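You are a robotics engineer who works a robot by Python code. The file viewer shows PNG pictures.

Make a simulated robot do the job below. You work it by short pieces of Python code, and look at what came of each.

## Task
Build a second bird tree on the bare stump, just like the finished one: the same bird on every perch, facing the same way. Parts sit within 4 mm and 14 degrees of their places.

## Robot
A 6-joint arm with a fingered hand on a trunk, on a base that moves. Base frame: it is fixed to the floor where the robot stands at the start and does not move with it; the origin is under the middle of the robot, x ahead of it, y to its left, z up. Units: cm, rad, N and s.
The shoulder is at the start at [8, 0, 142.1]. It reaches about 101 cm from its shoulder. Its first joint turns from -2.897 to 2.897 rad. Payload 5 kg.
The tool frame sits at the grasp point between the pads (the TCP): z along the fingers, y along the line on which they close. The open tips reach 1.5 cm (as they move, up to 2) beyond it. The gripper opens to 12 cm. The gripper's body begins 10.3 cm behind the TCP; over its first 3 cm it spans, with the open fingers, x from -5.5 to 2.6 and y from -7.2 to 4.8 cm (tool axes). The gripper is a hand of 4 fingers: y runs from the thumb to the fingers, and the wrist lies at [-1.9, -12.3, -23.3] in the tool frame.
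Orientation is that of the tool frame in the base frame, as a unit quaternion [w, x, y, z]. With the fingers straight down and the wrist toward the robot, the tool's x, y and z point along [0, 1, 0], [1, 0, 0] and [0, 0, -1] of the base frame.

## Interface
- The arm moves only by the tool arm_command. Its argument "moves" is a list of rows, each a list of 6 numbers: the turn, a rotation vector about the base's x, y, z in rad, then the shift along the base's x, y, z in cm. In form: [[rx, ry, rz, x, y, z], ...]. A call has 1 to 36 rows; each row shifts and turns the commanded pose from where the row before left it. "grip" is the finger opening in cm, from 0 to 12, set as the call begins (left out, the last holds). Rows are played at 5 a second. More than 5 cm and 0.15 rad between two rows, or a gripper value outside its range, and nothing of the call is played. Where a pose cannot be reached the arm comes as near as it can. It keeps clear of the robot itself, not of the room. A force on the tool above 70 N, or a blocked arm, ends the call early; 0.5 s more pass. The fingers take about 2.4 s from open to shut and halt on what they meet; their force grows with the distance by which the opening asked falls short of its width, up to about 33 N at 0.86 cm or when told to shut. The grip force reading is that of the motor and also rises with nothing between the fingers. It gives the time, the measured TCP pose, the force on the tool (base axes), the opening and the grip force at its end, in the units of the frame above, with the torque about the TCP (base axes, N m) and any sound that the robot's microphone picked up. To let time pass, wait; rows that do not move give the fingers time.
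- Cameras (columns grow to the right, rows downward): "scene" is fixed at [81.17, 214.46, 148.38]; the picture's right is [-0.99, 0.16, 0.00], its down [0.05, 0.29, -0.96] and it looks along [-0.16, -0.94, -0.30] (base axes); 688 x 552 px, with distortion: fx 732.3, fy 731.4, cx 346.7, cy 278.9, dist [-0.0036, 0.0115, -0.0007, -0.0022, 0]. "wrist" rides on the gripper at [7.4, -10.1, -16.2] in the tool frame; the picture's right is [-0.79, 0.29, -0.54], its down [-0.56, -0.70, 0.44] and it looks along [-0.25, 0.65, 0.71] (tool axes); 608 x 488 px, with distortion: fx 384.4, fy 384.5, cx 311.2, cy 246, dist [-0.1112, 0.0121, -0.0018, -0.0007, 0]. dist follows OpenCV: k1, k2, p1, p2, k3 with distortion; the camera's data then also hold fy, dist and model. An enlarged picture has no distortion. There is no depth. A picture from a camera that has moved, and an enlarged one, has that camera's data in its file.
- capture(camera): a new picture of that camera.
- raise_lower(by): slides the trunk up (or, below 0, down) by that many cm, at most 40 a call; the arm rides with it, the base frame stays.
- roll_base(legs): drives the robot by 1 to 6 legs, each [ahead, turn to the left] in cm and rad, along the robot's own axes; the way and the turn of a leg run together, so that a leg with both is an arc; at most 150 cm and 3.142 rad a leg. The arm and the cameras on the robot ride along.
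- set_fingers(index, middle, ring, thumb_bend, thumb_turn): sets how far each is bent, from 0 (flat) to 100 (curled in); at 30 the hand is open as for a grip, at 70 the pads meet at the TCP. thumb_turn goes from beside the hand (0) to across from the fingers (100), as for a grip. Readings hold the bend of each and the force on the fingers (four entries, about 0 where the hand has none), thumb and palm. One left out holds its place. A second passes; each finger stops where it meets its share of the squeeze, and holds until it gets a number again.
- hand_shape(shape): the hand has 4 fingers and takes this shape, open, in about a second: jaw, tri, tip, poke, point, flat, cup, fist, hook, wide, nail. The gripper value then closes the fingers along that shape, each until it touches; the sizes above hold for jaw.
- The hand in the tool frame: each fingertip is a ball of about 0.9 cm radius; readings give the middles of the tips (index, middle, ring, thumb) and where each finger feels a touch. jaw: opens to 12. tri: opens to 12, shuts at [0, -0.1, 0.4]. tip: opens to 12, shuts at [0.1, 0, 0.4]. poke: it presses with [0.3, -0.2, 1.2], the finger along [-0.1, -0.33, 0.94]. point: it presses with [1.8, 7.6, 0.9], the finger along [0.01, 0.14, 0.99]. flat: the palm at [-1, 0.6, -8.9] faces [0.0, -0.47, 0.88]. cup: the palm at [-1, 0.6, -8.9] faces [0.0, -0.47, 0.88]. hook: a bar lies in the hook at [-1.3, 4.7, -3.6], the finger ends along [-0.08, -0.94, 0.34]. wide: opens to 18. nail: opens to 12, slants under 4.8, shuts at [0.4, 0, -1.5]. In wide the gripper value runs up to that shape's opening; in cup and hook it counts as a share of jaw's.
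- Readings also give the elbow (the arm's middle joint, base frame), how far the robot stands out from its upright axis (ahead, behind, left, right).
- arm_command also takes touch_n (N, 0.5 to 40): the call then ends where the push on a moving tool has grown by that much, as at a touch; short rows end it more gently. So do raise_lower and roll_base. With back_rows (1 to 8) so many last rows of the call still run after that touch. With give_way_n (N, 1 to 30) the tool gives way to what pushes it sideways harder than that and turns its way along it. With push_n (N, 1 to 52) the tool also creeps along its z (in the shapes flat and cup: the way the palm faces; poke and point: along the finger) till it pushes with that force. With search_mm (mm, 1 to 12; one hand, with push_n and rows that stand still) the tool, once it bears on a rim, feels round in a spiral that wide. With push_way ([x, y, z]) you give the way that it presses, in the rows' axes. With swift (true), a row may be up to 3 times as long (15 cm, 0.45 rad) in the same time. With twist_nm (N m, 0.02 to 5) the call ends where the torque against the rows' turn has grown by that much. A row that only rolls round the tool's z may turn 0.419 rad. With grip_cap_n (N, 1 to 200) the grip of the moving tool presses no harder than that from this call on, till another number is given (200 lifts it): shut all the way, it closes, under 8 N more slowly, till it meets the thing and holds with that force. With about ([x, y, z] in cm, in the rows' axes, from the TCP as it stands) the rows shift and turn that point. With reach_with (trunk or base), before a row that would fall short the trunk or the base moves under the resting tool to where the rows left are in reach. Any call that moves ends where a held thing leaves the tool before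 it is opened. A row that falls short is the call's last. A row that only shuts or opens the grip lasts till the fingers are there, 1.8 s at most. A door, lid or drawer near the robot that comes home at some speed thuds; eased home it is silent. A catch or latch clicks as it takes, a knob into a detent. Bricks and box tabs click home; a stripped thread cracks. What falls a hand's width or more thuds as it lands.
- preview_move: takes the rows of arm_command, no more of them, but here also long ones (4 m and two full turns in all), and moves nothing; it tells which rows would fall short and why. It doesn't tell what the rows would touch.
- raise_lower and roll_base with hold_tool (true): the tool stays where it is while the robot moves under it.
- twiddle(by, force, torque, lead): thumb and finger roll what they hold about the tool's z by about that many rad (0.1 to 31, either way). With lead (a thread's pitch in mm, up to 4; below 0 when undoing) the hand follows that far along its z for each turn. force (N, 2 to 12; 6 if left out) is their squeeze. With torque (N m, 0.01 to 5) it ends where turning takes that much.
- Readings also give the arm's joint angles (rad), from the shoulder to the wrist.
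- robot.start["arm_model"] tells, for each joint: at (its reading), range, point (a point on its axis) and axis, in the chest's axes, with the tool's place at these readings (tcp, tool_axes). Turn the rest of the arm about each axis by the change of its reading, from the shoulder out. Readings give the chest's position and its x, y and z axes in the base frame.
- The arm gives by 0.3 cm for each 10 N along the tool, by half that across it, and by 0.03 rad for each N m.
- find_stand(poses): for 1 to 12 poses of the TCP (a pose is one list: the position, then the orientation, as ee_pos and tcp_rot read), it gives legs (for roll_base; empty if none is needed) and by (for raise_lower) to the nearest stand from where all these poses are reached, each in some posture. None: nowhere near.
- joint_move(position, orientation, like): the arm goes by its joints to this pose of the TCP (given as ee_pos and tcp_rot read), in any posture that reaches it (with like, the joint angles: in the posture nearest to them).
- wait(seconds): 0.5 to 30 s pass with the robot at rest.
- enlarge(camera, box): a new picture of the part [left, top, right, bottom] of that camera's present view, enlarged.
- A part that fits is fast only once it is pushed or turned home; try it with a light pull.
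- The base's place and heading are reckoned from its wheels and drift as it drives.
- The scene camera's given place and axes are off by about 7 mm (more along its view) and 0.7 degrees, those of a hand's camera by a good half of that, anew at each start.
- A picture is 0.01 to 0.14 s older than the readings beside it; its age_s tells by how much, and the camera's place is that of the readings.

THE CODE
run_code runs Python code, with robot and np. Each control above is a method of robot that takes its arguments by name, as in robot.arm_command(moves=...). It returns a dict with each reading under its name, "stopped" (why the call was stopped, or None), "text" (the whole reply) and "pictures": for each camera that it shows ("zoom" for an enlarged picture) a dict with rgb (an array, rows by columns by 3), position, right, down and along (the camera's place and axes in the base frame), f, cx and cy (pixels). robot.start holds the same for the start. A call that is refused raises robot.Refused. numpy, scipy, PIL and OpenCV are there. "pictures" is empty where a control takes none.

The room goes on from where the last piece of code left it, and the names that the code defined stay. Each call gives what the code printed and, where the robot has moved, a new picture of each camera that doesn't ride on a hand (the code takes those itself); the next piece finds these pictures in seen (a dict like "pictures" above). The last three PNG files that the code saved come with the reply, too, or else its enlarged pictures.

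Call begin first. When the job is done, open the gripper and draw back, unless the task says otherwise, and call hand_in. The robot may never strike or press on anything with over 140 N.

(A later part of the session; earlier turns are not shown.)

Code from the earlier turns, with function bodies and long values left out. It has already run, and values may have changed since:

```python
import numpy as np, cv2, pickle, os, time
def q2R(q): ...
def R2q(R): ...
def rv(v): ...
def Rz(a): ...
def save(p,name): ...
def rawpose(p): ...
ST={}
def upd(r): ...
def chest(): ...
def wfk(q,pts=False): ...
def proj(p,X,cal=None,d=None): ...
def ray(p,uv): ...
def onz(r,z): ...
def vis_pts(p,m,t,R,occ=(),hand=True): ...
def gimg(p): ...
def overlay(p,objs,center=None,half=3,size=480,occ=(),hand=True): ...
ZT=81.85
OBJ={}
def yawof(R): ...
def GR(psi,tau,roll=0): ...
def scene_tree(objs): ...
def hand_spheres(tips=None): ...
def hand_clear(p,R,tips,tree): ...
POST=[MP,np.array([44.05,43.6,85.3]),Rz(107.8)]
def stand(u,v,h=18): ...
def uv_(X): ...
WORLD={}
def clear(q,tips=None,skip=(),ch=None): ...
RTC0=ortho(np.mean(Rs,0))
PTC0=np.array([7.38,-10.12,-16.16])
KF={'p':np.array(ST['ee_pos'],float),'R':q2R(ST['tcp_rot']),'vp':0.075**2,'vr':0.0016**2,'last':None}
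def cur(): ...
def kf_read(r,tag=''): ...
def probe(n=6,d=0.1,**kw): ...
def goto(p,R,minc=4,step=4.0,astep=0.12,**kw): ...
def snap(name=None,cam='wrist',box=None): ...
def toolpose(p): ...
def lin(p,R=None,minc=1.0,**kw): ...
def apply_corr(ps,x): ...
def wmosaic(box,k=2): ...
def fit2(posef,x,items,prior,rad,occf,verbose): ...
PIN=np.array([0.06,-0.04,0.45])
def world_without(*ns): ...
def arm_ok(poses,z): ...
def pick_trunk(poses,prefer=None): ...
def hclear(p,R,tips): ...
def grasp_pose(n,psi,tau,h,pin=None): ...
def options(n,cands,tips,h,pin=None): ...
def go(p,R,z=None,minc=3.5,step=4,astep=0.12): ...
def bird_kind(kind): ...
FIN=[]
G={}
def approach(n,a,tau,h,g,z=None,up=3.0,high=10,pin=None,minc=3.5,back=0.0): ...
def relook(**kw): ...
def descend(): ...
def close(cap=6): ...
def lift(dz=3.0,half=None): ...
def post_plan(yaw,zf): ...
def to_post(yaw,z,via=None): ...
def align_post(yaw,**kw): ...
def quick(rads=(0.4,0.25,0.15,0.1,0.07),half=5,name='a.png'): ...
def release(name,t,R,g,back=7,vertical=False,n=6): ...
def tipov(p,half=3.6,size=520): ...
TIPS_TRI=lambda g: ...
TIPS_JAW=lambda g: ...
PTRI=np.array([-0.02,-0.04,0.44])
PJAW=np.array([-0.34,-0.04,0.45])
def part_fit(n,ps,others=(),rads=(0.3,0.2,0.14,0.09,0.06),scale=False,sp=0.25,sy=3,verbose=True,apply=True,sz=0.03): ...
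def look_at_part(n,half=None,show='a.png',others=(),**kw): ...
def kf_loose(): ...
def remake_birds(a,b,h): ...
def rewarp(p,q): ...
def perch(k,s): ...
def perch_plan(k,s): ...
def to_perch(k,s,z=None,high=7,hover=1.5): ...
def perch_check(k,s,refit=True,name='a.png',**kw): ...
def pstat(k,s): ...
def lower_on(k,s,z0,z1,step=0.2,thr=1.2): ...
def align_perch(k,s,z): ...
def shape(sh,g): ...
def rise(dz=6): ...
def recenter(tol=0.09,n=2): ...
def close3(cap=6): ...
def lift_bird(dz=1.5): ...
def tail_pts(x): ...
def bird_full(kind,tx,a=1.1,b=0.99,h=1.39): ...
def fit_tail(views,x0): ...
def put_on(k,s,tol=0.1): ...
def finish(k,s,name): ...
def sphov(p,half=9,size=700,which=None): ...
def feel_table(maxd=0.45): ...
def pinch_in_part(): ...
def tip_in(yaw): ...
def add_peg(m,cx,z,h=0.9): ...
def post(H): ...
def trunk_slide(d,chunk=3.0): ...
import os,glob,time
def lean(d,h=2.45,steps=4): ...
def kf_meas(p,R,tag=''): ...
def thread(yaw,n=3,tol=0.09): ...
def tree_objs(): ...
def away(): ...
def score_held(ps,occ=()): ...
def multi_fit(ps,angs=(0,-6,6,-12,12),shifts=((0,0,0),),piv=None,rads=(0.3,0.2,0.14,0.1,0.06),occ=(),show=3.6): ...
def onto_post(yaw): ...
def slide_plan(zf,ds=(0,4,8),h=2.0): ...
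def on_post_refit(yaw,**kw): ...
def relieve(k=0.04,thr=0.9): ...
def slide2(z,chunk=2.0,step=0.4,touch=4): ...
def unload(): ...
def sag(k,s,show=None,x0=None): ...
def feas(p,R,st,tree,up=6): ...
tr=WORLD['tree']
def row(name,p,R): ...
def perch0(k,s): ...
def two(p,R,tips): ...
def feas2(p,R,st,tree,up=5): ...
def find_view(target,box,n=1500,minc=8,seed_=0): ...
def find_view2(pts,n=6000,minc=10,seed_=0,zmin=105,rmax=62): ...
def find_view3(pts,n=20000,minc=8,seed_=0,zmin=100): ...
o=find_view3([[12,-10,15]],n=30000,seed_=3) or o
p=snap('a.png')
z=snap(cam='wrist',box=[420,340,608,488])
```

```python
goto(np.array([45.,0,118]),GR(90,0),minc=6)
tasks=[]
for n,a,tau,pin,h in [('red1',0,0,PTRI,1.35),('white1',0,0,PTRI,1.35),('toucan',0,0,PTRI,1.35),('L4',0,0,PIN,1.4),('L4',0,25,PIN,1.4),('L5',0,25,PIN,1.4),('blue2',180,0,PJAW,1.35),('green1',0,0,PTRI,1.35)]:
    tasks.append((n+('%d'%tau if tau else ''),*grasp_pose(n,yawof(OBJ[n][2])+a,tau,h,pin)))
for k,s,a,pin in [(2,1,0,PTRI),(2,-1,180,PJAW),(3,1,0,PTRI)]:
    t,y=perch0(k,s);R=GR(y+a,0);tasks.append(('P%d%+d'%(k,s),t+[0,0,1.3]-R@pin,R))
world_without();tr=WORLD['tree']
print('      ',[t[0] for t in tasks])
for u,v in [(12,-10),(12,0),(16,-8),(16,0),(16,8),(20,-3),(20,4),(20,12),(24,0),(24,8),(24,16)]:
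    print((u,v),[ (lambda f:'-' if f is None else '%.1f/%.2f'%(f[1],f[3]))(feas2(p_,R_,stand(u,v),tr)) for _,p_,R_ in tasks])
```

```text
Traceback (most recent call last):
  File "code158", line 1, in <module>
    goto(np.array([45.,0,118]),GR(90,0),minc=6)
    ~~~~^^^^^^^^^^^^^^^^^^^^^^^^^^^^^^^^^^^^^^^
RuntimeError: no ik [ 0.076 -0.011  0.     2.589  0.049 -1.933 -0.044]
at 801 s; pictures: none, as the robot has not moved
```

```python
goto(np.array([54.,2,118]),GR(90,0),minc=6);print(ST['joint angles'],ST['stands out'],ST['elbow'])
tasks=[]
for n,a,tau,pin,h in [('red1',0,0,PTRI,1.35),('white1',0,0,PTRI,1.35),('toucan',0,0,PTRI,1.35),('L4',0,0,PIN,1.4),('L4',0,25,PIN,1.4),('L5',0,25,PIN,1.4),('blue2',180,0,PJAW,1.35),('green1',0,0,PTRI,1.35)]:
    tasks.append((n+('_%d'%tau if tau else ''),*grasp_pose(n,yawof(OBJ[n][2])+a,tau,h,pin)))
for k,s,a,pin in [(2,1,0,PTRI),(2,-1,180,PJAW),(3,1,0,PTRI)]:
    t,y=perch0(k,s);R=GR(y+a,0);tasks.append(('P%d%+d'%(k,s),t+[0,0,1.3]-R@pin,R))
world_without();tr=WORLD['tree']
print('         ',' '.join('%9s'%t[0] for t in tasks))
for u,v in [(12,-10),(12,0),(16,-8),(16,0),(16,8),(20,-3),(20,4),(20,12),(24,0),(24,8),(24,16)]:
    print('%9s'%str((u,v)),' '.join('%9s'%(lambda f:'-' if f is None else '%.1f/%.2f'%(f[1],f[3]))(feas2(p_,R_,stand(u,v),tr)) for _,p_,R_ in tasks))
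```

```text
[-0.005, 0.168, 0.0, 2.351, -0.007, -1.868, -0.002] [61.2, 29.6, 33.8, 33.8] [18.47, 0.02, 115.74]
               red1    white1    toucan        L4     L4_25     L5_25     blue2    green1      P2+1      P2-1      P3+1
(12, -10)  0.0/0.10  7.1/0.17  3.6/0.30  7.3/0.23  6.3/0.37  2.9/0.32         -         - 10.6/0.30  8.2/0.35 11.7/0.31
  (12, 0)  0.6/0.14  6.5/0.25  2.3/0.41  7.1/0.25  6.3/0.35  3.8/0.28  1.5/0.15         - 10.6/0.36  8.6/0.34 12.0/0.35
 (16, -8)  0.3/0.27  7.4/0.32  3.7/0.46  7.8/0.30  6.3/0.38  3.1/0.34  5.3/0.11         - 10.6/0.38  8.4/0.36 11.6/0.31
  (16, 0)  1.3/0.20  8.8/0.22  2.6/0.62  5.9/0.53  6.3/0.50  3.9/0.35  5.3/0.20         - 10.6/0.32  8.2/0.32 11.8/0.30
  (16, 8)  1.9/0.18  8.0/0.20  1.3/0.78  4.4/0.65  6.3/0.54  4.5/0.41  5.1/0.19 -0.4/0.12         -  9.1/0.32 12.0/0.33
 (20, -3)  1.0/0.27  7.6/0.45  3.0/0.71  5.8/0.66  6.3/0.67  3.8/0.28  8.1/0.19  7.0/0.10 10.6/0.17  8.5/0.35 11.5/0.29
  (20, 4)  1.9/0.30  7.5/0.45  2.3/0.86  4.5/0.78  6.3/0.72  4.3/0.38  6.8/0.32  6.2/0.20         -  8.6/0.33 11.7/0.30
 (20, 12)  2.7/0.23  6.3/0.47  0.8/0.97  3.3/0.84  4.9/0.72  4.9/0.40  5.2/0.15  6.4/0.12         -  8.4/0.25 12.0/0.33
  (24, 0)  1.5/0.28  7.3/0.60  2.4/0.90  4.9/0.87  6.3/0.85  4.3/0.23  8.4/0.37  8.4/0.30         -  7.9/0.31 11.1/0.23
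  (24, 8)  2.5/0.27  6.3/0.64  2.0/0.97  3.5/0.96  5.5/0.87  4.8/0.31  7.6/0.25  9.0/0.23         -  8.7/0.31 11.5/0.27
 (24, 16)  2.9/0.36  4.3/0.70  0.2/0.87  2.6/0.99  3.4/0.84  5.2/0.28  5.5/0.18  6.5/0.18         -  7.2/0.18         -
at 805 s; pictures: scene
```

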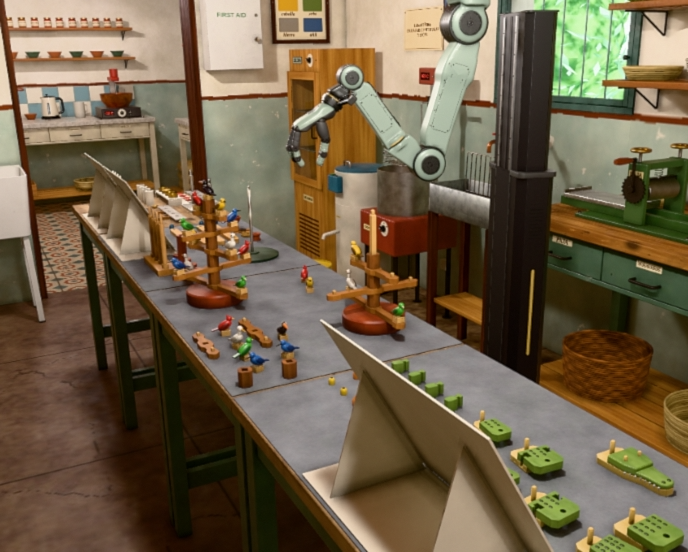

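```python
gone=['white1','red1','blue2','green1','toucan','L4','L5']
fmt=lambda f:'%9s'%('-' if f is None else '%.1f/%.2f'%(f[1],f[3]))
SS=[(20,0),(20,6),(24,0),(24,6),(24,12),(27,6)]
print(' '*34,' '.join('%9s'%str(s) for s in SS))
for n,opts in [('blue1',[(180,0),(0,0)]),('sp2',[(a,t) for a in (90,135,180) for t in (0,30)]),('sp1',[(a,t) for a in (90,135,180) for t in (0,30)])]:
    world_without(n,*gone,*(['blue1'] if n!='blue1' else []));tr2=WORLD['tree']
    for a,tau in opts:
        pin,tips=(PJAW,TIPS_JAW(3.6)) if (n=='blue1' and a==180) else (PTRI,TIPS_TRI(3.6 if n=='blue1' else 4.35))
        p_,R_=grasp_pose(n,yawof(OBJ[n][2])+a,tau,1.35 if n=='blue1' else 2.4,pin)
        print('%-34s'%('%s ψ%.0f τ%d %s'%(n,yawof(R_)%360,tau,hclear(p_,R_,tips)[0])),' '.join(fmt(feas2(p_,R_,stand(*s),tr2)) for s in SS))
world_without(*gone,'yellow2','red2');tr2=WORLD['tree']
for s in [(20,2),(0,0)]:
  print('stand',s)
  for u,v in [(48,8),(50,0),(48,-8),(56,4),(62,8),(66,0),(66,10),(72,10),(62,-6),(74,16),(78,20)]:
    X=Rz(18)@np.array([u,v,ZT+1.8]);print((u,v),' '.join('%d:%s'%(psi,fmt(feas2(X,GR(psi,0),stand(*s),tr2)).strip()) for psi in (-10,5,20,35,170,185,200,215)))
world_without()
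```

```text
(20, 0)   (20, 6)   (24, 0)   (24, 6)  (24, 12)   (27, 6)
blue1 ψ221 τ0 0.68                         -  2.2/0.12  5.9/0.20  6.4/0.26  4.6/0.19  7.6/0.31
blue1 ψ41 τ0 1.57                          - -5.2/0.13 -2.3/0.06 -2.8/0.16 -0.5/0.14 -0.9/0.16
sp2 ψ102 τ0 3.16                   -1.9/0.11 -0.5/0.14 -1.5/0.25 -0.1/0.24 -0.5/0.44  0.1/0.31
sp2 ψ102 τ30 3.11                   0.1/0.28 -0.8/0.19  0.9/0.32 -0.6/0.46 -2.5/0.62 -0.2/0.59
sp2 ψ147 τ0 3.33                    1.5/0.19 -0.1/0.33  2.3/0.32  1.8/0.30 -1.0/0.52  1.3/0.49
sp2 ψ147 τ30 1.51                   6.4/0.10  5.0/0.17  6.3/0.31  5.6/0.34  3.5/0.30  6.3/0.37
sp2 ψ192 τ0 4.67                    4.5/0.24  2.9/0.24  6.8/0.10  4.7/0.25  3.1/0.29  5.6/0.31
sp2 ψ192 τ30 2.28                          -         - -0.7/0.11  4.7/0.07  2.6/0.07  6.1/0.21
sp1 ψ91 τ0 3.21                    -3.0/0.25 -4.4/0.21 -0.8/0.09  0.2/0.09  1.9/0.10  0.8/0.20
sp1 ψ91 τ30 2.82                    1.4/0.34 -0.6/0.29  2.4/0.47  1.3/0.18 -0.1/0.21  2.4/0.17
sp1 ψ136 τ0 3.81                    2.0/0.32  0.4/0.27  4.4/0.10  2.0/0.31  2.7/0.18  4.9/0.15
sp1 ψ136 τ30 4.59                   4.0/0.14  5.5/0.07  7.9/0.06  6.5/0.16  4.1/0.15  7.2/0.28
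sp1 ψ181 τ0 6.87                    1.9/0.07  3.6/0.14  7.3/0.18  5.1/0.24  4.0/0.15  6.5/0.23
sp1 ψ181 τ30 6.99                          -         -         -         -         - -0.9/0.06
stand (20, 2)
(48, 8) -10:- 5:- 20:- 35:- 170:- 185:- 200:- 215:-
(50, 0) -10:- 5:- 20:- 35:- 170:- 185:- 200:16.5/0.10 215:-
(48, -8) -10:- 5:- 20:- 35:- 170:- 185:- 200:- 215:-
(56, 4) -10:- 5:- 20:0.6/0.14 35:- 170:- 185:14.6/0.34 200:11.6/0.20 215:9.3/0.08
(62, 8) -10:- 5:- 20:0.9/0.13 35:0.5/0.27 170:14.1/0.34 185:11.1/0.32 200:8.9/0.29 215:7.8/0.17
(66, 0) -10:- 5:4.6/0.14 20:3.9/0.27 35:3.6/0.42 170:7.2/0.37 185:3.9/0.34 200:0.9/0.21 215:-1.0/0.11
(66, 10) -10:- 5:- 20:1.5/0.14 35:0.9/0.27 170:12.2/0.30 185:9.8/0.30 200:7.9/0.30 215:5.2/0.22
(72, 10) -10:- 5:4.7/0.11 20:3.2/0.21 35:2.2/0.34 170:8.4/0.33 185:5.3/0.51 200:2.4/0.39 215:0.0/0.28
(62, -6) -10:8.2/0.08 5:7.3/0.20 20:6.9/0.35 35:7.3/0.35 170:11.2/0.32 185:8.3/0.23 200:5.1/0.11 215:-
(74, 16) -10:5.8/0.10 5:3.4/0.14 20:2.0/0.21 35:1.5/0.32 170:7.1/0.34 185:4.3/0.61 200:2.1/0.48 215:1.5/0.37
(78, 20) -10:- 5:3.1/0.10 20:3.0/0.09 35:1.0/0.37 170:6.3/0.77 185:4.2/0.63 200:3.7/0.45 215:4.8/0.32
stand (0, 0)
(48, 8) -10:- 5:3.4/0.06 20:5.9/0.16 35:8.4/0.29 170:13.3/0.31 185:17.6/0.31 200:16.6/0.31 215:15.1/0.24
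(50, 0) -10:- 5:3.2/0.15 20:5.3/0.27 35:8.1/0.31 170:17.6/0.35 185:19.7/0.36 200:16.5/0.28 215:13.6/0.17
(48, -8) -10:8.9/0.11 5:9.5/0.23 20:11.3/0.33 35:13.9/0.35 170:19.8/0.31 185:19.9/0.29 200:19.0/0.18 215:15.9/0.09
(56, 4) -10:2.0/0.13 5:0.5/0.20 20:0.6/0.29 35:2.3/0.42 170:14.3/0.31 185:14.6/0.32 200:11.6/0.34 215:9.3/0.30
(62, 8) -10:- 5:2.2/0.17 20:1.4/0.33 35:0.5/0.35 170:13.6/0.34 185:11.1/0.36 200:8.8/0.32 215:7.8/0.24
(66, 0) -10:6.0/0.07 5:6.1/0.09 20:4.8/0.21 35:4.0/0.37 170:7.2/0.33 185:3.9/0.30 200:0.9/0.27 215:-1.0/0.13
(66, 10) -10:- 5:2.7/0.10 20:2.1/0.25 35:2.1/0.24 170:12.3/0.34 185:9.7/0.31 200:7.9/0.34 215:5.2/0.19
(72, 10) -10:- 5:3.0/0.07 20:3.4/0.14 35:3.8/0.08 170:8.3/0.31 185:5.3/0.40 200:2.4/0.28 215:0.0/0.16
(62, -6) -10:8.9/0.16 5:7.8/0.32 20:7.0/0.42 35:7.3/0.34 170:11.2/0.36 185:8.3/0.32 200:5.1/0.23 215:1.9/0.15
(74, 16) -10:- 5:- 20:0.2/0.13 35:-0.0/0.24 170:7.1/0.34 185:4.3/0.36 200:2.1/0.29 215:1.5/0.13
(78, 20) -10:- 5:- 20:- 35:-1.5/0.17 170:6.3/0.38 185:4.2/0.39 200:3.7/0.25 215:-
at 805 s; pictures: none, as the robot has not moved
```

```python
world_without();tr=WORLD['tree'];T2=[]
for psi,z in [(197,27.5+1.4),(197,21),(197,16.4),(62,29.5),(107,29)]:
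    R_=GR(psi,26);T2.append(('p%d_%.0f'%(psi,z),POST[1]+[0,0,z]-R_@PIN,R_,1.5))
for k,s,a,pin in [(2,1,0,PTRI),(4,1,0,PTRI),(4,-1,180,PJAW),(5,1,0,PTRI),(5,-1,180,PJAW),(6,1,180,PJAW)]:
    t,y=perch0(k,s);R_=GR(y+a,0);T2.append(('P%d%+d'%(k,s),t+[0,0,1.3]-R_@pin,R_,6))
T2.append(('L4',*grasp_pose('L4',yawof(OBJ['L4'][2]),27,1.4,PIN),5))
print('         ',' '.join('%9s'%t[0] for t in T2))
for u,v in [(-0.4,-2.5),(0,-10),(0,-18),(5,-10),(5,-18),(10,-18),(-5,-2),(-5,-10),(-5,5)]:
    print('%9s'%str((u,v)),' '.join(fmt(feas2(p_,R_,stand(u,v),tr,up)) for _,p_,R_,up in T2))
```

```text
p197_29   p197_21   p197_16    p62_30   p107_29      P2+1      P4+1      P4-1      P5+1      P5-1      P6+1        L4
(-0.4, -2.5)         - 15.7/0.16 13.5/0.25 23.7/0.22 23.2/0.34 10.6/0.32 15.2/0.21 14.9/0.33 18.4/0.29 19.6/0.26 21.1/0.18  5.7/0.33
 (0, -10) 21.0/0.14 16.7/0.28 14.1/0.35 23.8/0.22 23.5/0.38 10.6/0.35 15.2/0.31 15.2/0.34 18.5/0.32 19.6/0.27 21.3/0.21  5.7/0.35
 (0, -18) 22.6/0.29 17.2/0.35 14.2/0.33 24.1/0.24 23.5/0.36 10.6/0.32 15.2/0.31 15.1/0.31 18.4/0.30 19.6/0.30 21.6/0.27  5.7/0.34
 (5, -10) 20.0/0.08 16.2/0.22 14.0/0.31 23.5/0.14 23.2/0.32 10.6/0.34 15.2/0.29 15.2/0.34 18.1/0.25 19.6/0.20 20.9/0.14  5.7/0.36
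 (5, -18) 21.8/0.22 17.1/0.33 14.2/0.31 23.7/0.16 23.2/0.30 10.6/0.37 15.2/0.35 15.4/0.34 18.5/0.31 19.6/0.23 21.3/0.19  5.7/0.42
(10, -18) 21.2/0.18 17.0/0.32 14.3/0.32 23.2/0.09 23.4/0.32 10.6/0.36 15.2/0.34 15.6/0.35 18.0/0.24 19.6/0.16 20.9/0.12  5.7/0.35
 (-5, -2) 20.6/0.08 16.4/0.24 13.3/0.24 24.0/0.29 22.9/0.30 10.6/0.33 15.2/0.23 14.6/0.30 18.5/0.31 19.6/0.32 21.4/0.24  5.7/0.35
(-5, -10) 22.3/0.23 16.8/0.28 13.7/0.27 24.1/0.29 23.3/0.36 10.6/0.36 15.2/0.34 14.9/0.32 18.4/0.31 19.6/0.34 21.6/0.29  5.7/0.35
  (-5, 5)         - 15.4/0.13 13.2/0.24 24.0/0.30 23.1/0.34 10.6/0.30 15.2/0.14 14.5/0.30 18.6/0.32 19.6/0.31 21.2/0.22  5.0/0.17
at 805 s; pictures: none, as the robot has not moved
```

```python
T3=[t for t in T2 if t[0] not in ('p197_21','p197_16','L4')]
R_=GR(152,26);T3.append(('p152_30',POST[1]+[0,0,29.5]-R_@PIN,R_,1.5))
for n,a,tau,pin,h in [('toucan',0,0,PTRI,1.35),('L4',0,27,PIN,1.4),('L5',0,22,PIN,1.4)]: T3.append((n,*grasp_pose(n,yawof(OBJ[n][2])+a,tau,h,pin),5))
print('         ',' '.join('%9s'%t[0] for t in T3))
for u,v in [(6,-12),(6,-18),(9,-12),(9,-18),(12,-12),(12,-16),(12,-22),(15,-16)]:
    print('%9s'%str((u,v)),' '.join(fmt(feas2(p_,R_,stand(u,v),tr,up)) for _,p_,R_,up in T3))
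```

```text
p197_29    p62_30   p107_29      P2+1      P4+1      P4-1      P5+1      P5-1      P6+1   p152_30    toucan        L4        L5
 (6, -12) 20.4/0.11 23.4/0.13 23.3/0.33 10.6/0.37 15.2/0.31 15.4/0.35 18.1/0.25 19.6/0.19 20.9/0.13 23.1/0.34  2.3/0.27  5.7/0.39         -
 (6, -18) 21.6/0.21 23.6/0.15 23.6/0.37 10.6/0.36 15.2/0.35 15.4/0.33 18.4/0.30 19.6/0.22 21.2/0.18 23.2/0.35  2.0/0.18  5.7/0.36         -
 (9, -12) 20.0/0.09 23.1/0.09 23.7/0.38 10.6/0.37 15.2/0.31 15.3/0.33 17.9/0.20 19.6/0.16 20.6/0.09 22.9/0.32  3.5/0.11  5.7/0.46  3.4/0.29
 (9, -18) 21.3/0.19 23.4/0.10 23.4/0.33 10.6/0.36 15.2/0.34 15.6/0.36 18.1/0.25 19.6/0.18 21.0/0.13 22.9/0.32  3.6/0.09  5.7/0.44  2.7/0.15
(12, -12) 19.7/0.07         - 23.6/0.33 10.6/0.38 15.2/0.31 15.3/0.31 17.6/0.16 19.6/0.12         - 22.9/0.31  3.8/0.16  5.7/0.31  3.5/0.35
(12, -16) 20.6/0.14         - 23.7/0.37 10.6/0.34 15.2/0.31 15.6/0.36 17.8/0.19 19.6/0.13 20.6/0.08 23.3/0.35  4.1/0.09  5.7/0.39  3.0/0.29
(12, -22) 21.8/0.24 23.3/0.08 23.5/0.33 10.6/0.33 15.2/0.31 15.6/0.33 18.1/0.25 19.6/0.16 21.0/0.13 23.2/0.36  2.5/0.24  5.7/0.35  2.2/0.30
(15, -16) 20.4/0.12         - 23.6/0.34 10.6/0.34 15.2/0.31 15.6/0.34 17.4/0.15 19.6/0.09         - 23.2/0.34  4.3/0.12  5.7/0.41  3.2/0.25
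at 805 s; pictures: none, as the robot has not moved
```

```python
S1=(24,2);S3=(10,-16)
world_without('white1','red1','blue2','green1','blue1','sp1','sp2','yellow2','red2','toucan','L4');tr2=WORLD['tree']
def okpsi(u,v,s,psis,tau=0,h=1.8):
    X=Rz(18)@np.array([u,v,ZT+h]);o=[]
    for psi in psis:
        R_=GR(psi,tau)
        if hand_clear(X,R_,TIPS_JAW(3.6),tr2)[0]<1.5: continue
        f=feas2(X,R_,stand(*s),tr2)
        if f and f[1]>3.3 and f[3]>0.1: o.append(psi)
    return o
P=(0,15,30,60,90,120,150,180,195,210)
for u,v in [(58,6),(64,10),(64,2),(64,-6),(70,14),(70,6),(70,-2),(76,18),(76,10),(76,4)]:
    print((u,v),'S1',okpsi(u,v,S1,P),'S3',okpsi(u,v,S3,P))
for u,v in [(48,6),(48,-4),(48,-14),(54,4)]: print((u,v),'S3',okpsi(u,v,S3,P))
world_without()
```

```text
(58, 6) S1 [195] S3 [120, 150, 180, 195]
(64, 10) S1 [180, 195, 210] S3 [150, 180, 195, 210]
(64, 2) S1 [150, 180, 195] S3 [15, 60, 120, 150, 180, 195]
(64, -6) S1 [0, 15, 30, 150, 180, 195] S3 [0, 15, 30, 60, 90, 120, 150, 180, 195]
(70, 14) S1 [180, 195] S3 [180, 195]
(70, 6) S1 [90, 120, 150, 180] S3 [15, 30, 90, 120, 150, 180]
(70, -2) S1 [0, 15, 30, 60, 90, 120, 150] S3 [0, 15, 30, 60, 90, 120, 150]
(76, 18) S1 [120, 150, 180] S3 [120, 150, 180]
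(76, 10) S1 [15, 30, 90, 120, 150] S3 [30, 60, 90, 120, 150]
(76, 4) S1 [0, 15] S3 []
(48, 6) S3 [60, 90, 120, 150, 180, 195, 210]
(48, -4) S3 [60, 180, 195, 210]
(48, -14) S3 [15, 30, 180, 195, 210]
(54, 4) S3 [90, 120, 150, 180, 195, 210]
at 805 s; pictures: none, as the robot has not moved
```

```python
from functools import lru_cache
def T_(u,v): return Rz(18)@np.array([u,v,0])+[0,0,ZT]
world_without('white1','red1','blue2','green1','blue1','sp1','sp2');trb=WORLD['tree'];world_without()
extra=[[OBJ['white1'][0],*perch(3,1)],[OBJ['blue2'][0],*perch(2,-1)],[OBJ['red1'][0],*perch(2,1)]]
trb=scene_tree([o for k,o in OBJ.items() if k not in ('white1','red1','blue2','green1','blue1','sp1','sp2')]+FIN+extra)
def hs_(p,R,tips):
    S=hand_spheres(tips).copy();S[:,:3]=S[:,:3]@R.T+p;return S
def cand(kind,u,v,psi1):
    """kind: (put tips, put pin, put tau, pick tips, pick pin, pick tau, dpsi, h, a_put)"""
    t1,p1,ta1,t2,p2,ta2,dpsi,h,a=kind;X=T_(u,v);out=[]
    for tips,pin,tau,psi,s in ((t1,p1,ta1,psi1,S1),(t2,p2,ta2,psi1+dpsi,S3)):
        R=GR(psi,tau);p=X+[0,0,h]-R@pin;S=hs_(p,R,tips);c=(trb.query(S[:,:3])[0]-S[:,3]).min()
        if c<1.0: return None
        f=feas2(p,R,stand(*s),trb)
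        if not f or f[1]<3.2 or f[3]<0.1: return None
        out.append((S,c,f))
    return out
TT,TJ,TS=TIPS_TRI(3.6),TIPS_JAW(3.6),TIPS_TRI(4.35)
K={'red1':[(TT,PTRI,0,TT,PTRI,0,0,1.35,0)],'green1':[(TT,PTRI,0,TJ,PJAW,0,-180,1.35,0)],'blue1':[(TJ,PJAW,0,TT,PTRI,0,-180,1.35,180)],'sp':[(TS,PTRI,20,TS,PTRI,32,d,2.4,45) for d in (0,-90)]}
t0=time.time();CA={}
for n,psis,us,vs in [('green1',(180,190,200,210),range(58,76,3),range(-10,12,3)),('blue1',(180,190,200,210),range(58,76,3),range(-10,12,3))]:
    CA[n]=[(u,v,psi,o) for u in us for v in vs for psi in psis for o in [cand(K[n][0],u,v,psi)] if o]
    print(n,[(c[:3],round(min(c[3][0][1],c[3][1][1]),1),min(c[3][0][2][1],c[3][1][2][1])) for c in CA[n]],time.time()-t0)
```

```text
green1 [((61, 5, 180), np.float64(2.0), 3.7), ((64, -10, 180), np.float64(1.6), 9.0), ((64, -10, 190), np.float64(2.1), 7.3), ((64, -7, 180), np.float64(1.7), 7.7), ((64, -7, 190), np.float64(2.2), 5.7), ((64, 2, 200), np.float64(1.1), 3.6), ((64, 5, 190), np.float64(2.2), 4.0), ((67, -4, 180), np.float64(2.0), 4.0), ((67, 5, 190), np.float64(4.2), 4.6), ((67, 5, 200), np.float64(3.9), 3.5), ((67, 8, 200), np.float64(5.0), 3.7), ((70, 8, 200), np.float64(4.1), 3.7), ((70, 11, 200), np.float64(4.2), 3.9)] 3.5449228286743164
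blue1 [((61, 5, 180), np.float64(2.1), 3.4), ((64, -10, 180), np.float64(2.4), 9.2), ((64, -10, 190), np.float64(2.5), 7.5), ((64, -7, 180), np.float64(2.1), 7.9), ((64, -7, 190), np.float64(2.4), 6.0), ((64, -4, 190), np.float64(1.1), 5.1), ((64, 2, 190), np.float64(1.1), 4.7), ((64, 2, 200), np.float64(1.3), 3.5), ((64, 5, 190), np.float64(3.5), 3.8), ((67, -7, 190), np.float64(1.0), 3.4), ((67, -4, 180), np.float64(2.2), 4.2), ((67, -1, 180), np.float64(2.9), 4.2), ((67, 5, 190), np.float64(5.1), 4.9), ((67, 5, 200), np.float64(4.0), 3.6), ((67, 8, 200), np.float64(4.6), 3.4), ((70, 8, 200), np.float64(4.4), 4.0)] 7.21604323387146
at 805 s; pictures: none, as the robot has not moved
```

```python
mb=OBJ['green1'][0];msp=OBJ['sp1'][0]
stg={'green1':[mb,T_(64,-8.5),Rz(185)],'blue1':[mb,T_(67,6),Rz(12)]}
base_objs=[o for k,o in OBJ.items() if k not in ('white1','red1','blue2','green1','blue1','sp1','sp2')]+FIN+extra
trb=scene_tree(base_objs+list(stg.values()))
res=[(u,v,psi,o) for u in range(58,80,3) for v in range(-10,24,3) for psi in (120,150,170,190) for o in [cand(K['red1'][0],u,v,psi)] if o]
print('red1',[(c[:3],round(float(min(c[3][0][1],c[3][1][1])),1),min(c[3][0][2][1],c[3][1][2][1])) for c in res])
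def cand_sp(u,v):
    X=T_(u,v);o=[]
    for s,tau,tree in ((S1,20,trb),(S3,32,trb3)):
        ok=[]
        for psi in (62,85,107,130,152,175):
            R=GR(psi,tau);p=X+[0,0,2.4]-R@PTRI;S=hs_(p,R,TS);c=(tree.query(S[:,:3])[0]-S[:,3]).min()
            if c<1.0: continue
            f=feas2(p,R,stand(*s),tree)
            if f and f[1]>3.3 and f[3]>0.1: ok.append(psi)
        if not ok: return None
        o.append(ok)
    return o
trb3=scene_tree([o for k,o in OBJ.items() if k not in ('white1','red1','blue2','green1','blue1','sp1','sp2','L4')]+FIN+extra)
for u in range(70,98,4): print(u,[(v,o) for v in range(4,38,4) for o in [cand_sp(u,v)] if o])
```

```text
red1 [((58, 5, 190), 2.1, 12.1), ((61, 8, 190), 1.9, 11.1), ((61, 11, 190), 2.2, 12.1), ((61, 14, 170), 1.8, 4.4), ((61, 14, 190), 2.6, 10.2), ((61, 17, 190), 1.6, 8.0), ((61, 20, 190), 1.1, 6.2), ((64, -1, 170), 1.4, 9.0), ((64, -1, 190), 1.3, 4.7), ((64, 14, 170), 3.3, 9.4), ((64, 14, 190), 2.6, 10.0), ((64, 17, 170), 2.4, 7.1), ((64, 17, 190), 4.3, 8.0), ((64, 20, 190), 1.3, 6.8), ((67, -4, 120), 1.7, 4.3), ((67, -1, 150), 2.0, 8.3), ((67, 14, 170), 2.5, 7.6), ((67, 14, 190), 1.9, 9.1), ((67, 17, 170), 1.8, 7.0), ((67, 17, 190), 4.0, 8.0), ((67, 20, 190), 1.0, 7.1), ((70, -4, 120), 2.1, 8.2), ((70, -1, 120), 3.7, 8.3), ((70, -1, 150), 3.4, 7.2), ((70, 2, 120), 2.5, 7.4), ((70, 2, 150), 2.1, 8.4), ((70, 5, 170), 1.5, 6.0), ((70, 14, 150), 1.2, 7.5), ((70, 14, 170), 2.5, 8.8), ((70, 14, 190), 2.2, 6.3), ((70, 17, 170), 2.8, 7.0), ((70, 17, 190), 4.5, 7.0), ((70, 20, 190), 2.0, 7.5), ((73, -4, 120), 1.7, 7.3), ((73, -4, 150), 1.6, 3.7), ((73, 5, 150), 1.7, 7.6), ((73, 5, 170), 2.3, 4.1), ((73, 8, 170), 1.0, 6.7), ((73, 11, 120), 1.1, 7.0), ((73, 11, 150), 1.2, 7.3), ((73, 11, 170), 1.0, 7.1), ((73, 11, 190), 2.0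, 3.6), ((73, 14, 120), 1.2, 4.9), ((73, 14, 150), 2.4, 7.0), ((73, 14, 170), 3.4, 7.5), ((73, 14, 190), 3.6, 3.7), ((73, 17, 120), 2.2, 3.2), ((73, 17, 170), 3.0, 7.0), ((73, 17, 190), 3.6, 4.6), ((73, 20, 170), 2.0, 7.2), ((73, 20, 190), 2.4, 6.3), ((73, 23, 170), 1.3, 5.7), ((73, 23, 190), 1.3, 7.1), ((76, 8, 120), 1.5, 7.2), ((76, 8, 150), 2.4, 7.5), ((76, 8, 170), 2.5, 4.2), ((76, 11, 120), 2.7, 7.0), ((76, 11, 150), 3.0, 7.1), ((76, 11, 170), 3.1, 4.7), ((76, 14, 120), 2.7, 5.6), ((76, 14, 150), 3.3, 7.3), ((76, 14, 170), 3.7, 4.9), ((76, 17, 120), 2.3, 4.0), ((76, 17, 150), 1.2, 7.3), ((76, 17, 170), 1.5, 5.9), ((79, 8, 120), 1.1, 7.1), ((79, 8, 150), 1.2, 5.4)]
70 [(4, [[130], [62, 85, 107, 130]]), (12, [[107, 130], [85, 107, 130]]), (16, [[107, 130, 152], [85, 107, 130, 152]]), (20, [[130, 152, 175], [107, 130, 152]]), (24, [[130, 152, 175], [130, 152]]), (28, [[152, 175], [130, 152, 175]])]
74 [(8, [[85], [62, 85]]), (12, [[85, 107, 130, 152], [85, 107]]), (16, [[107, 130, 152], [85, 107, 130]]), (20, [[107, 130], [107, 130]]), (36, [[152, 175], [152, 175]])]
78 [(16, [[85, 107, 130], [85, 107, 130]]), (36, [[152, 175], [152]])]
82 [(36, [[130, 152, 175], [130, 152]])]
86 [(32, [[107, 130], [107, 130]])]
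90 [(12, [[62], [62]]), (16, [[62], [62, 85]]), (20, [[62], [85]]), (24, [[62, 85, 130, 152, 175], [85, 107]]), (28, [[85, 152, 175], [107]]), (32, [[85, 107, 130, 152, 175], [130]])]
94 [(8, [[62], [62]]), (12, [[62], [62]])]
at 805 s; pictures: none, as the robot has not moved
```

```python
src='''
FR={'R':np.eye(3),'t':np.zeros(3)}
def upd(r):
    if 'ee_pos' in r and not r.get('_done'):
        D,t=FR['R'],FR['t'];r['_done']=True;r['_odo']={k:r.get(k) for k in ('ee_pos','tcp_rot','chest position','chest axes')}
        for k in ('ee_pos','chest position','elbow'):
            if k in r: r[k]=np.round(D@np.array(r[k],float)+t,3).tolist()
        r['tcp_rot']=R2q(D@q2R(r['tcp_rot']));r['chest axes']=(np.array(r['chest axes'],float)@D.T).tolist()
        for k in ('contact_force','mean force','torque'):
            if k in r: r[k]=np.round(D@np.array(r[k],float),2).tolist()
        ST.update({k:v for k,v in r.items() if k!='pictures'})
    return r
def cmd(rows,**kw):
    A=np.array([[float(v) for v in r] for r in rows]);D=FR['R'];rows=np.c_[A[:,:3]@D,A[:,3:]@D].tolist();r=upd(robot.arm_command(moves=rows,**kw))
    if 'mean force' not in r: ST.pop('mean force',None)
    if 'touch' not in r: ST.pop('touch',None)
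    p0,R0=cur();d=np.linalg.norm(A[:,3:],axis=1).sum();w=np.linalg.norm(A[:,:3],axis=1).sum();tot=A[:,3:].sum(0);L=np.linalg.norm(tot)
    if r['stopped'] and 'on the row' in r['stopped'] and L>0.98*d>0 and w<0.03:
        s=np.clip((np.array(r['ee_pos'])-p0)@tot/L**2,0,1);KF['p']=p0+tot*s;KF['R']=rv(A[:,:3].sum(0)*s)@R0;KF['vp']+=0.03**2;KF['last']=np.array(r['ee_pos'],float)
    else:
        for a in A: KF['p']=KF['p']+a[3:];KF['R']=rv(a[:3])@KF['R']
        KF['vp']+=(0.002*d+0.03*w)**2+0.003**2;KF['vr']+=(0.00004*d+0.001*w)**2+0.0001**2
        if r['stopped'] or 'push_n' in kw or 'give_way_n' in kw: KF['vp']+=100;KF['vr']+=1e-2*(w>0.02)+0.001**2
        kf_read(r,'cmd')
    extra=[l for l in r['text'].split('\\n') if any(k in l.lower() for k in ('sound','heard','thud','click','left the','out of reach'))]
    if extra: print('NOTE',extra)
    return r
def stamp(p):
    if p['cam']=='wrist':
        c,R=rawpose(p);c=FR['R']@c+FR['t'];R=FR['R']@R
        if KF.get('lastc') is None or np.linalg.norm(c-KF['lastc'])>0.035:
            Rt=R@RTC0.T;kf_meas(c-Rt@PTC0,Rt,'pic')
        KF['lastc']=c
        a,B=cur();p['_raw']=(a+B@PTC0,B@RTC0)
    p['tool']=cur()
def shift_frame(d,yaw,about):
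    D=Rz(yaw);f=lambda x:np.array(about)+D@(np.array(x)-about)+d
    FR['t']=f(FR['t']);FR['R']=D@FR['R'];KF['p']=f(KF['p']);KF['R']=D@KF['R']
    for k in ('last','lastc'):
        if KF.get(k) is not None: KF[k]=f(KF[k])
    for k in ('ee_pos','chest position','elbow'): ST[k]=f(ST[k]).tolist()
    ST['tcp_rot']=R2q(D@q2R(ST['tcp_rot']));ST['chest axes']=(np.array(ST['chest axes'])@D.T).tolist()
def drive_check(legs):
    cp,cR=chest();h=yawof(cR);cp=cp.copy();out=[]
    for d,w in legs:
        n=int(max(abs(d)/2,abs(w)/0.04,1))+1;o=[]
        for i in range(n):
            h+=np.degrees(w)/n/2;cp+=Rz(h)[:,0]*d/n;h+=np.degrees(w)/n/2;o.append(clear(ST['joint angles'],ch=(cp,Rz(h))))
        out.append(min(o))
    print('clear',out,'end',uv_(cp)[0],'heading',h);return min(out)[0]
def drive(legs):
    if drive_check(legs)<6: raise RuntimeError('sweep too close')
    r=upd(robot.roll_base(legs=[[float(a),float(b)] for a,b in legs]));KF['vp']+=100;KF['vr']+=1;KF['last']=None;KF['lastc']=None;kf_read(r,'drive')
    print(r['stopped'],r['robot x, y, heading'],uv_(ST['chest position'])[0],yawof(chest()[1]),[l for l in r['text'].split('\\n') if any(k in l.lower() for k in ('sound','heard','bump','slow'))]);return r
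'''
open('lib27.py','w').write(src);exec(src)
lin(cur()[0]+[2,0,6],minc=5);print(ST['joint angles'],ST['elbow'])
legs=[[0,np.radians(22.7)],[24.1,0]];drive_check(legs)
```

```text
Traceback (most recent call last):
  File "code166", line 57, in <module>
    lin(cur()[0]+[2,0,6],minc=5);print(ST['joint angles'],ST['elbow'])
    ~~~^^^^^^^^^^^^^^^^^^^^^^^^^
RuntimeError: line leaves reach at [ 55.326   1.959 122.19 ] [-0.003  0.288  0.     2.352 -0.006 -1.988 -0.003]
at 805 s; pictures: none, as the robot has not moved
```

```python
legs=[[0,np.radians(22.7)],[24.1,0]];drive_check(legs);print(ST['joint angles'],ST['elbow'])
```

```text
clear [(17.781683277404955, 'parts'), (10.47904635538496, 'parts')] end [ 23.902   2.034 155.38 ] heading 22.70000085943667
[-0.005, 0.168, 0.0, 2.351, -0.007, -1.868, -0.002] [18.47, 0.02, 115.74]
at 805 s; pictures: none, as the robot has not moved
```

```python
r=drive([[0,np.radians(22.7)],[12,0]]);print(r['text'][:600])
if not r['stopped']: r=drive([[12.1,0]])
p=snap('a.png')
```

```text
clear [(17.781683277404955, 'parts'), (15.75837127029138, 'parts')] end [ 11.842   1.042 155.38 ] heading 22.70000085943667
None [11.34, 4.69, 0.394] [ 12.478   0.961 155.26 ] 22.531279653027447 []
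t: 807.9
ee_pos: [60.74, 27.31, 117.83]
tcp_rot: [0.001, 0.555, 0.832, 0.001]
contact_force: [0.9, 0.0, -0.7]
torque: [-0.04, -0.03, -0.03]
opening: 3.37
grasp_force: 0.2
shape: jaw
bend: [58.0, 58.0, 58.0, 59.0, 100.0]
finger forces: [0.1, 0.0, 0.0, 0.0, 0.0, 0.0]
fingertips: [[0.82, 2.69, 0.46], [-1.43, 2.76, 0.48], [-3.57, 2.69, 0.08], [-0.06, -2.79, 0.4]]
joint angles: [-0.003, 0.168, 0.0, 2.351, -0.005, -1.868, 0.002]
elbow: [28.77, 12.2, 115.88]
trunk travel left (down, up): [-83.2, 0.8]
robot x, y, heading: [11.34, 4.69, 0.394]
stands out: [61.3, 29.6, 33.8, 33.8]
chest position: [11.57
clear [(10.091732244867913, 'parts')] end [ 24.54    1.917 155.26 ] heading 22.531279653027447
None [22.45, 9.43, 0.4] [ 24.142   1.976 155.3  ] 22.78029272194227 []
at 810 s; pictures: scene, a.png
```

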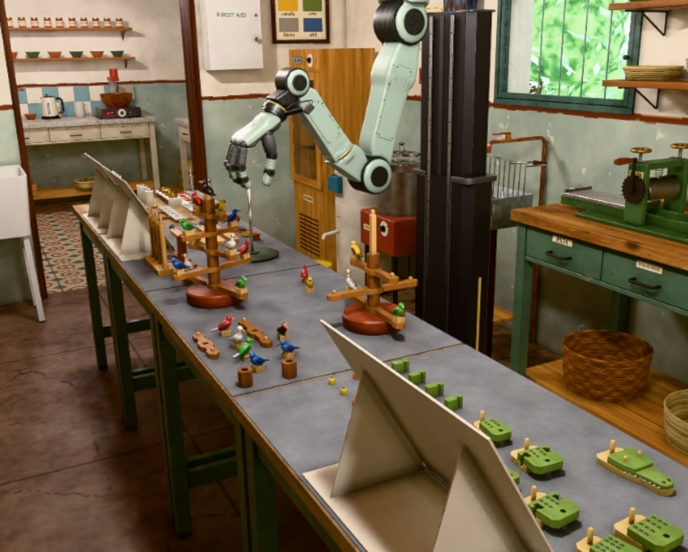

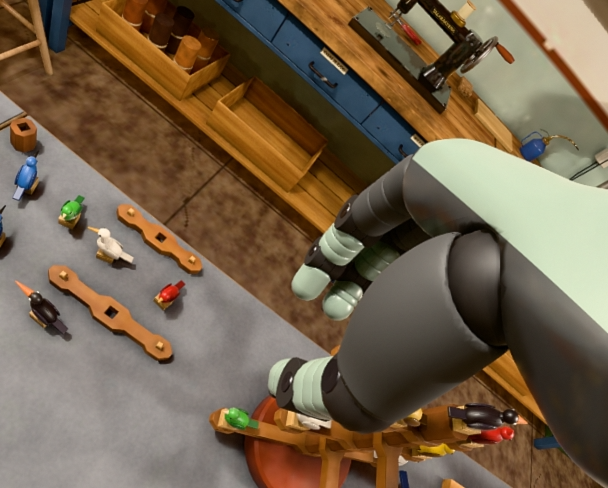

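```python
def escore(p,W,D):
    G_=gimg(p);uv=proj(p,W);tg=proj(p,W+D*0.01)-uv;tg/=np.maximum(np.linalg.norm(tg,axis=1),1e-9)[:,None];n=np.c_[-tg[:,1],tg[:,0]]
    a=cv2.remap(G_,*(uv+n*1.2).T[:,None].astype(np.float32),cv2.INTER_LINEAR)[0];b=cv2.remap(G_,*(uv-n*1.2).T[:,None].astype(np.float32),cv2.INTER_LINEAR)[0]
    return np.minimum(np.linalg.norm(a-b,axis=1),60).mean()
def relocalize(ps,objs,rng=1.5,apply=True):
    p=ps[0];W=[];Dd=[]
    for m,t,R in objs:
        v=vis_pts(p,m,t,R,objs);W.append(m.P[v]@R.T+t);Dd.append(m.D[v]@R.T)
    W=np.vstack(W);Dd=np.vstack(Dd);c=W.mean(0);a,B=toolpose(p)
    best=max((escore(p,(W-c)@Rz(-y).T+c-[dx,dy,0],Dd),dx,dy,y) for dx in np.arange(-rng,rng+.01,.15) for dy in np.arange(-rng,rng+.01,.15) for y in (-1.2,-.6,0,.6,1.2));print('coarse',np.round(best,2))
    d0=np.array([best[1],best[2],0]);x0=np.r_[c+Rz(best[3])@(a-c)+d0-a,0,0,np.radians(best[3])]
    items=[(q,o[0],o) for q in ps for o in objs if vis_pts(q,*o,objs).sum()>15]
    def posef(x,k):
        D=cv2.Rodrigues(x[3:6])[0];m,t,R=items[k][2];return a+D.T@(t-a-x[:3]),D.T@R
    x=x0
    for rad in (0.25,0.18,0.12,0.08): x=fit2(posef,x,[i[:2] for i in items],lambda x:2*np.r_[x[:2]/3,x[2]/0.1,x[3:5]/0.001,x[5]/0.03],rad,lambda k:[],rad==0.08)
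    print('frame shift',x[:3],np.degrees(x[3:]))
    if apply:
        apply_corr(ps,x);shift_frame(np.r_[x[:2],0],np.degrees(x[5]),a);KF['p'][2]+=x[2];KF['R']=rv([x[3],x[4],0])@KF['R'];KF['vp']=0.02**2
    return x
probe(6);pm=wmosaic([0,90,330,488],2);pw=snap()
objs=[OBJ[k] for k in ('L4','L5','sp1','white1','red1','toucan','green1')]+[o for o in FIN if o[0] is OBJ['L1'][0]]
print(len(objs),len(FIN));x=relocalize([pm,pw],objs)
save(overlay(pm,objs,center=OBJ['L4'][1],half=20,size=900,occ=objs),'a.png')
```

```text
mosaic id 345 (903, 761, 3)
8 21
coarse [39.45 -0.15  0.15  0.  ]
   fit [(345, 338, 355, 0.31), (345, 286, 301, 0.3), (345, 260, 284, 0.26), (345, 129, 130, 0.66), (345, 147, 147, 0.38), (345, 90, 103, 1.15), (345, 157, 159, 0.72), (345, 255, 297, 0.44), (346, 349, 355, 0.27), (346, 295, 301, 0.28), (346, 277, 284, 0.33), (346, 129, 130, 0.25), (346, 144, 147, 0.34), (346, 102, 103, 0.6), (346, 158, 159, 0.47), (346, 377, 473, 0.48)]
frame shift [-0.119  0.025  0.059] [-0.006  0.018  0.141]
at 813 s; pictures: scene, a.png
```

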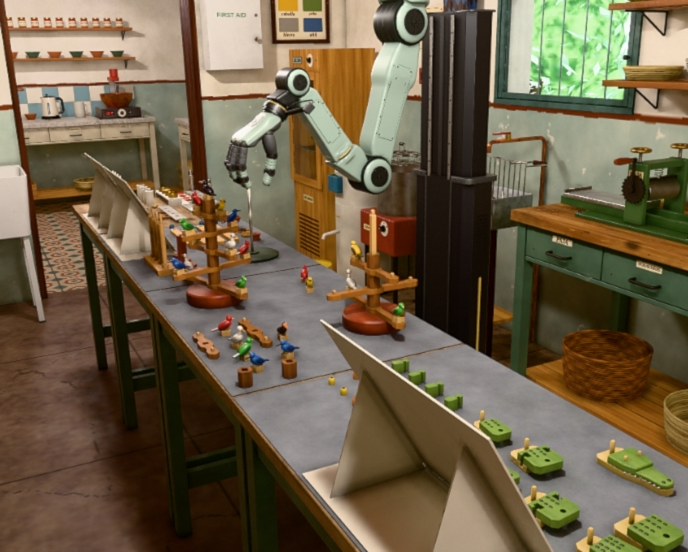

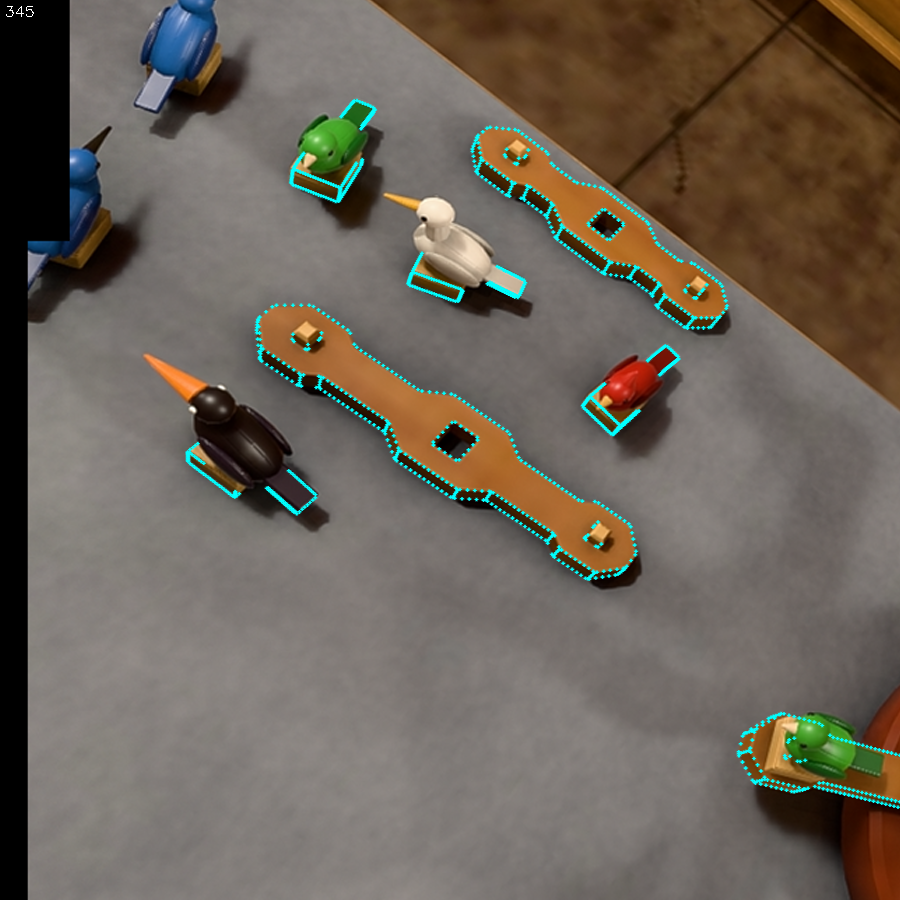

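```python
shape('tri',3.6);options('white1',[(0,0)],TIPS_TRI(3.6),1.35,PTRI)
p_,R_=grasp_pose('white1',yawof(OBJ['white1'][2]),0,1.35,PTRI);o=pick_trunk([(p_,R_),(p_+[0,0,10],R_)]);print(o)
ps=approach('white1',0,0,1.35,3.6,z=o[0],up=5.0,high=10,pin=PTRI)
```

```text
hand tri 3.56 [58.0, 58.0, 95.0, 57.0, 100.0] [[1.12, 2.75, 0.53], [-1.1, 2.73, 0.53], [-3.24, -0.85, -6.46], [0.05, -2.97, 0.32]]
white1 a 0 psi 126 tau 0 hand (1.17, 'L5') [-1.1  3.7 -0.8] trunk (155.7, 7.7, np.float64(0.57))
(155.7, 7.7, np.float64(0.57))
way down (4.062406500822157, 'parts')
   fit [(347, 99, 103, 0.88), (348, 127, 130, 0.65)]
white1 moved [ 0.149  0.046 -0.032 -0.489] tool [0.044 0.133 0.135] [ 0.012  0.027 -0.008]
at 824 s; pictures: scene, a.png
```

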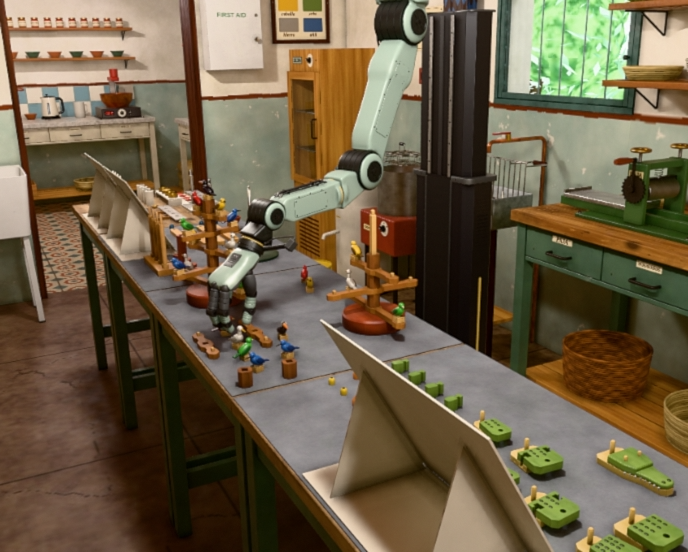

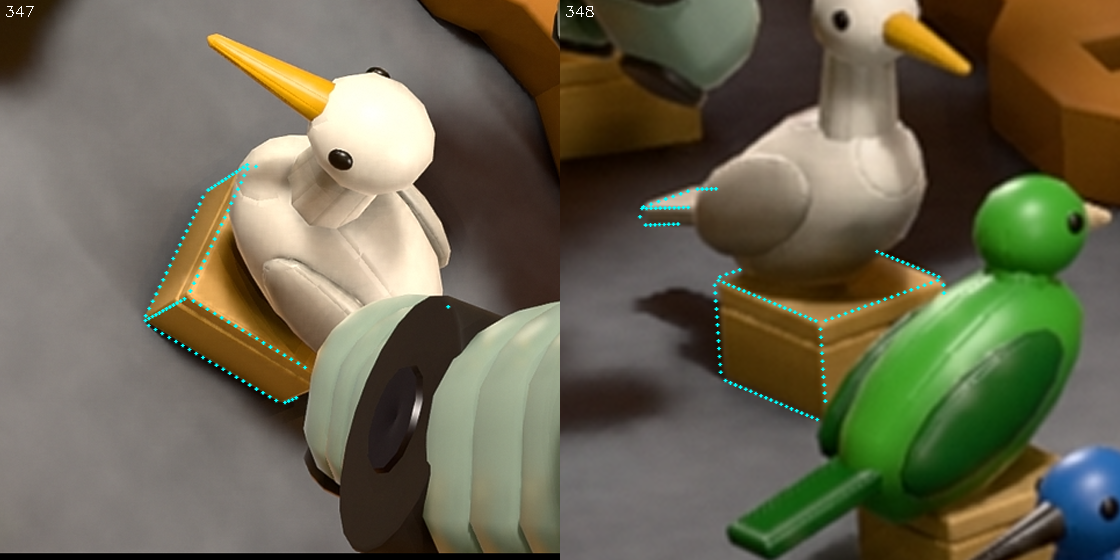

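```python
G['h']=1.42;descend();recenter(0.1);print(ST['finger forces'])
```

```text
hand clearance (1.09, 'L5', array([-1.1,  3.7, -0.8]))
t 827.9 pos [78.752, 52.053, 83.67] F [-0.1, -0.0, -0.2] T [-0.02, -0.06, -0.01] open 3.59 gf 0.0 ff [0.0, 0.0, 0.1, 0.0, 0.0, 0.1] stop None
   fit [(349, 116, 118, 0.52), (350, 69, 71, 0.65)]
white1 moved [ 0.007  0.009 -0.005 -0.176] tool [-0.024 -0.083  0.076] [0.005 0.027 0.002]
grasp error (tool axes) [-0.066 -0.087 -0.078] z 0.08
   fit [(351, 112, 116, 0.7), (352, 71, 71, 0.62)]
white1 moved [ 0.     0.001 -0.007  0.111] tool [-0.014  0.022  0.03 ] [ 0.007  0.026 -0.002]
grasp error (tool axes) [ 0.009 -0.017 -0.047] z 0.05
[0.9, 0.0, 0.0, 0.1, 0.0, 0.0]
at 828 s; pictures: scene, b.png
```

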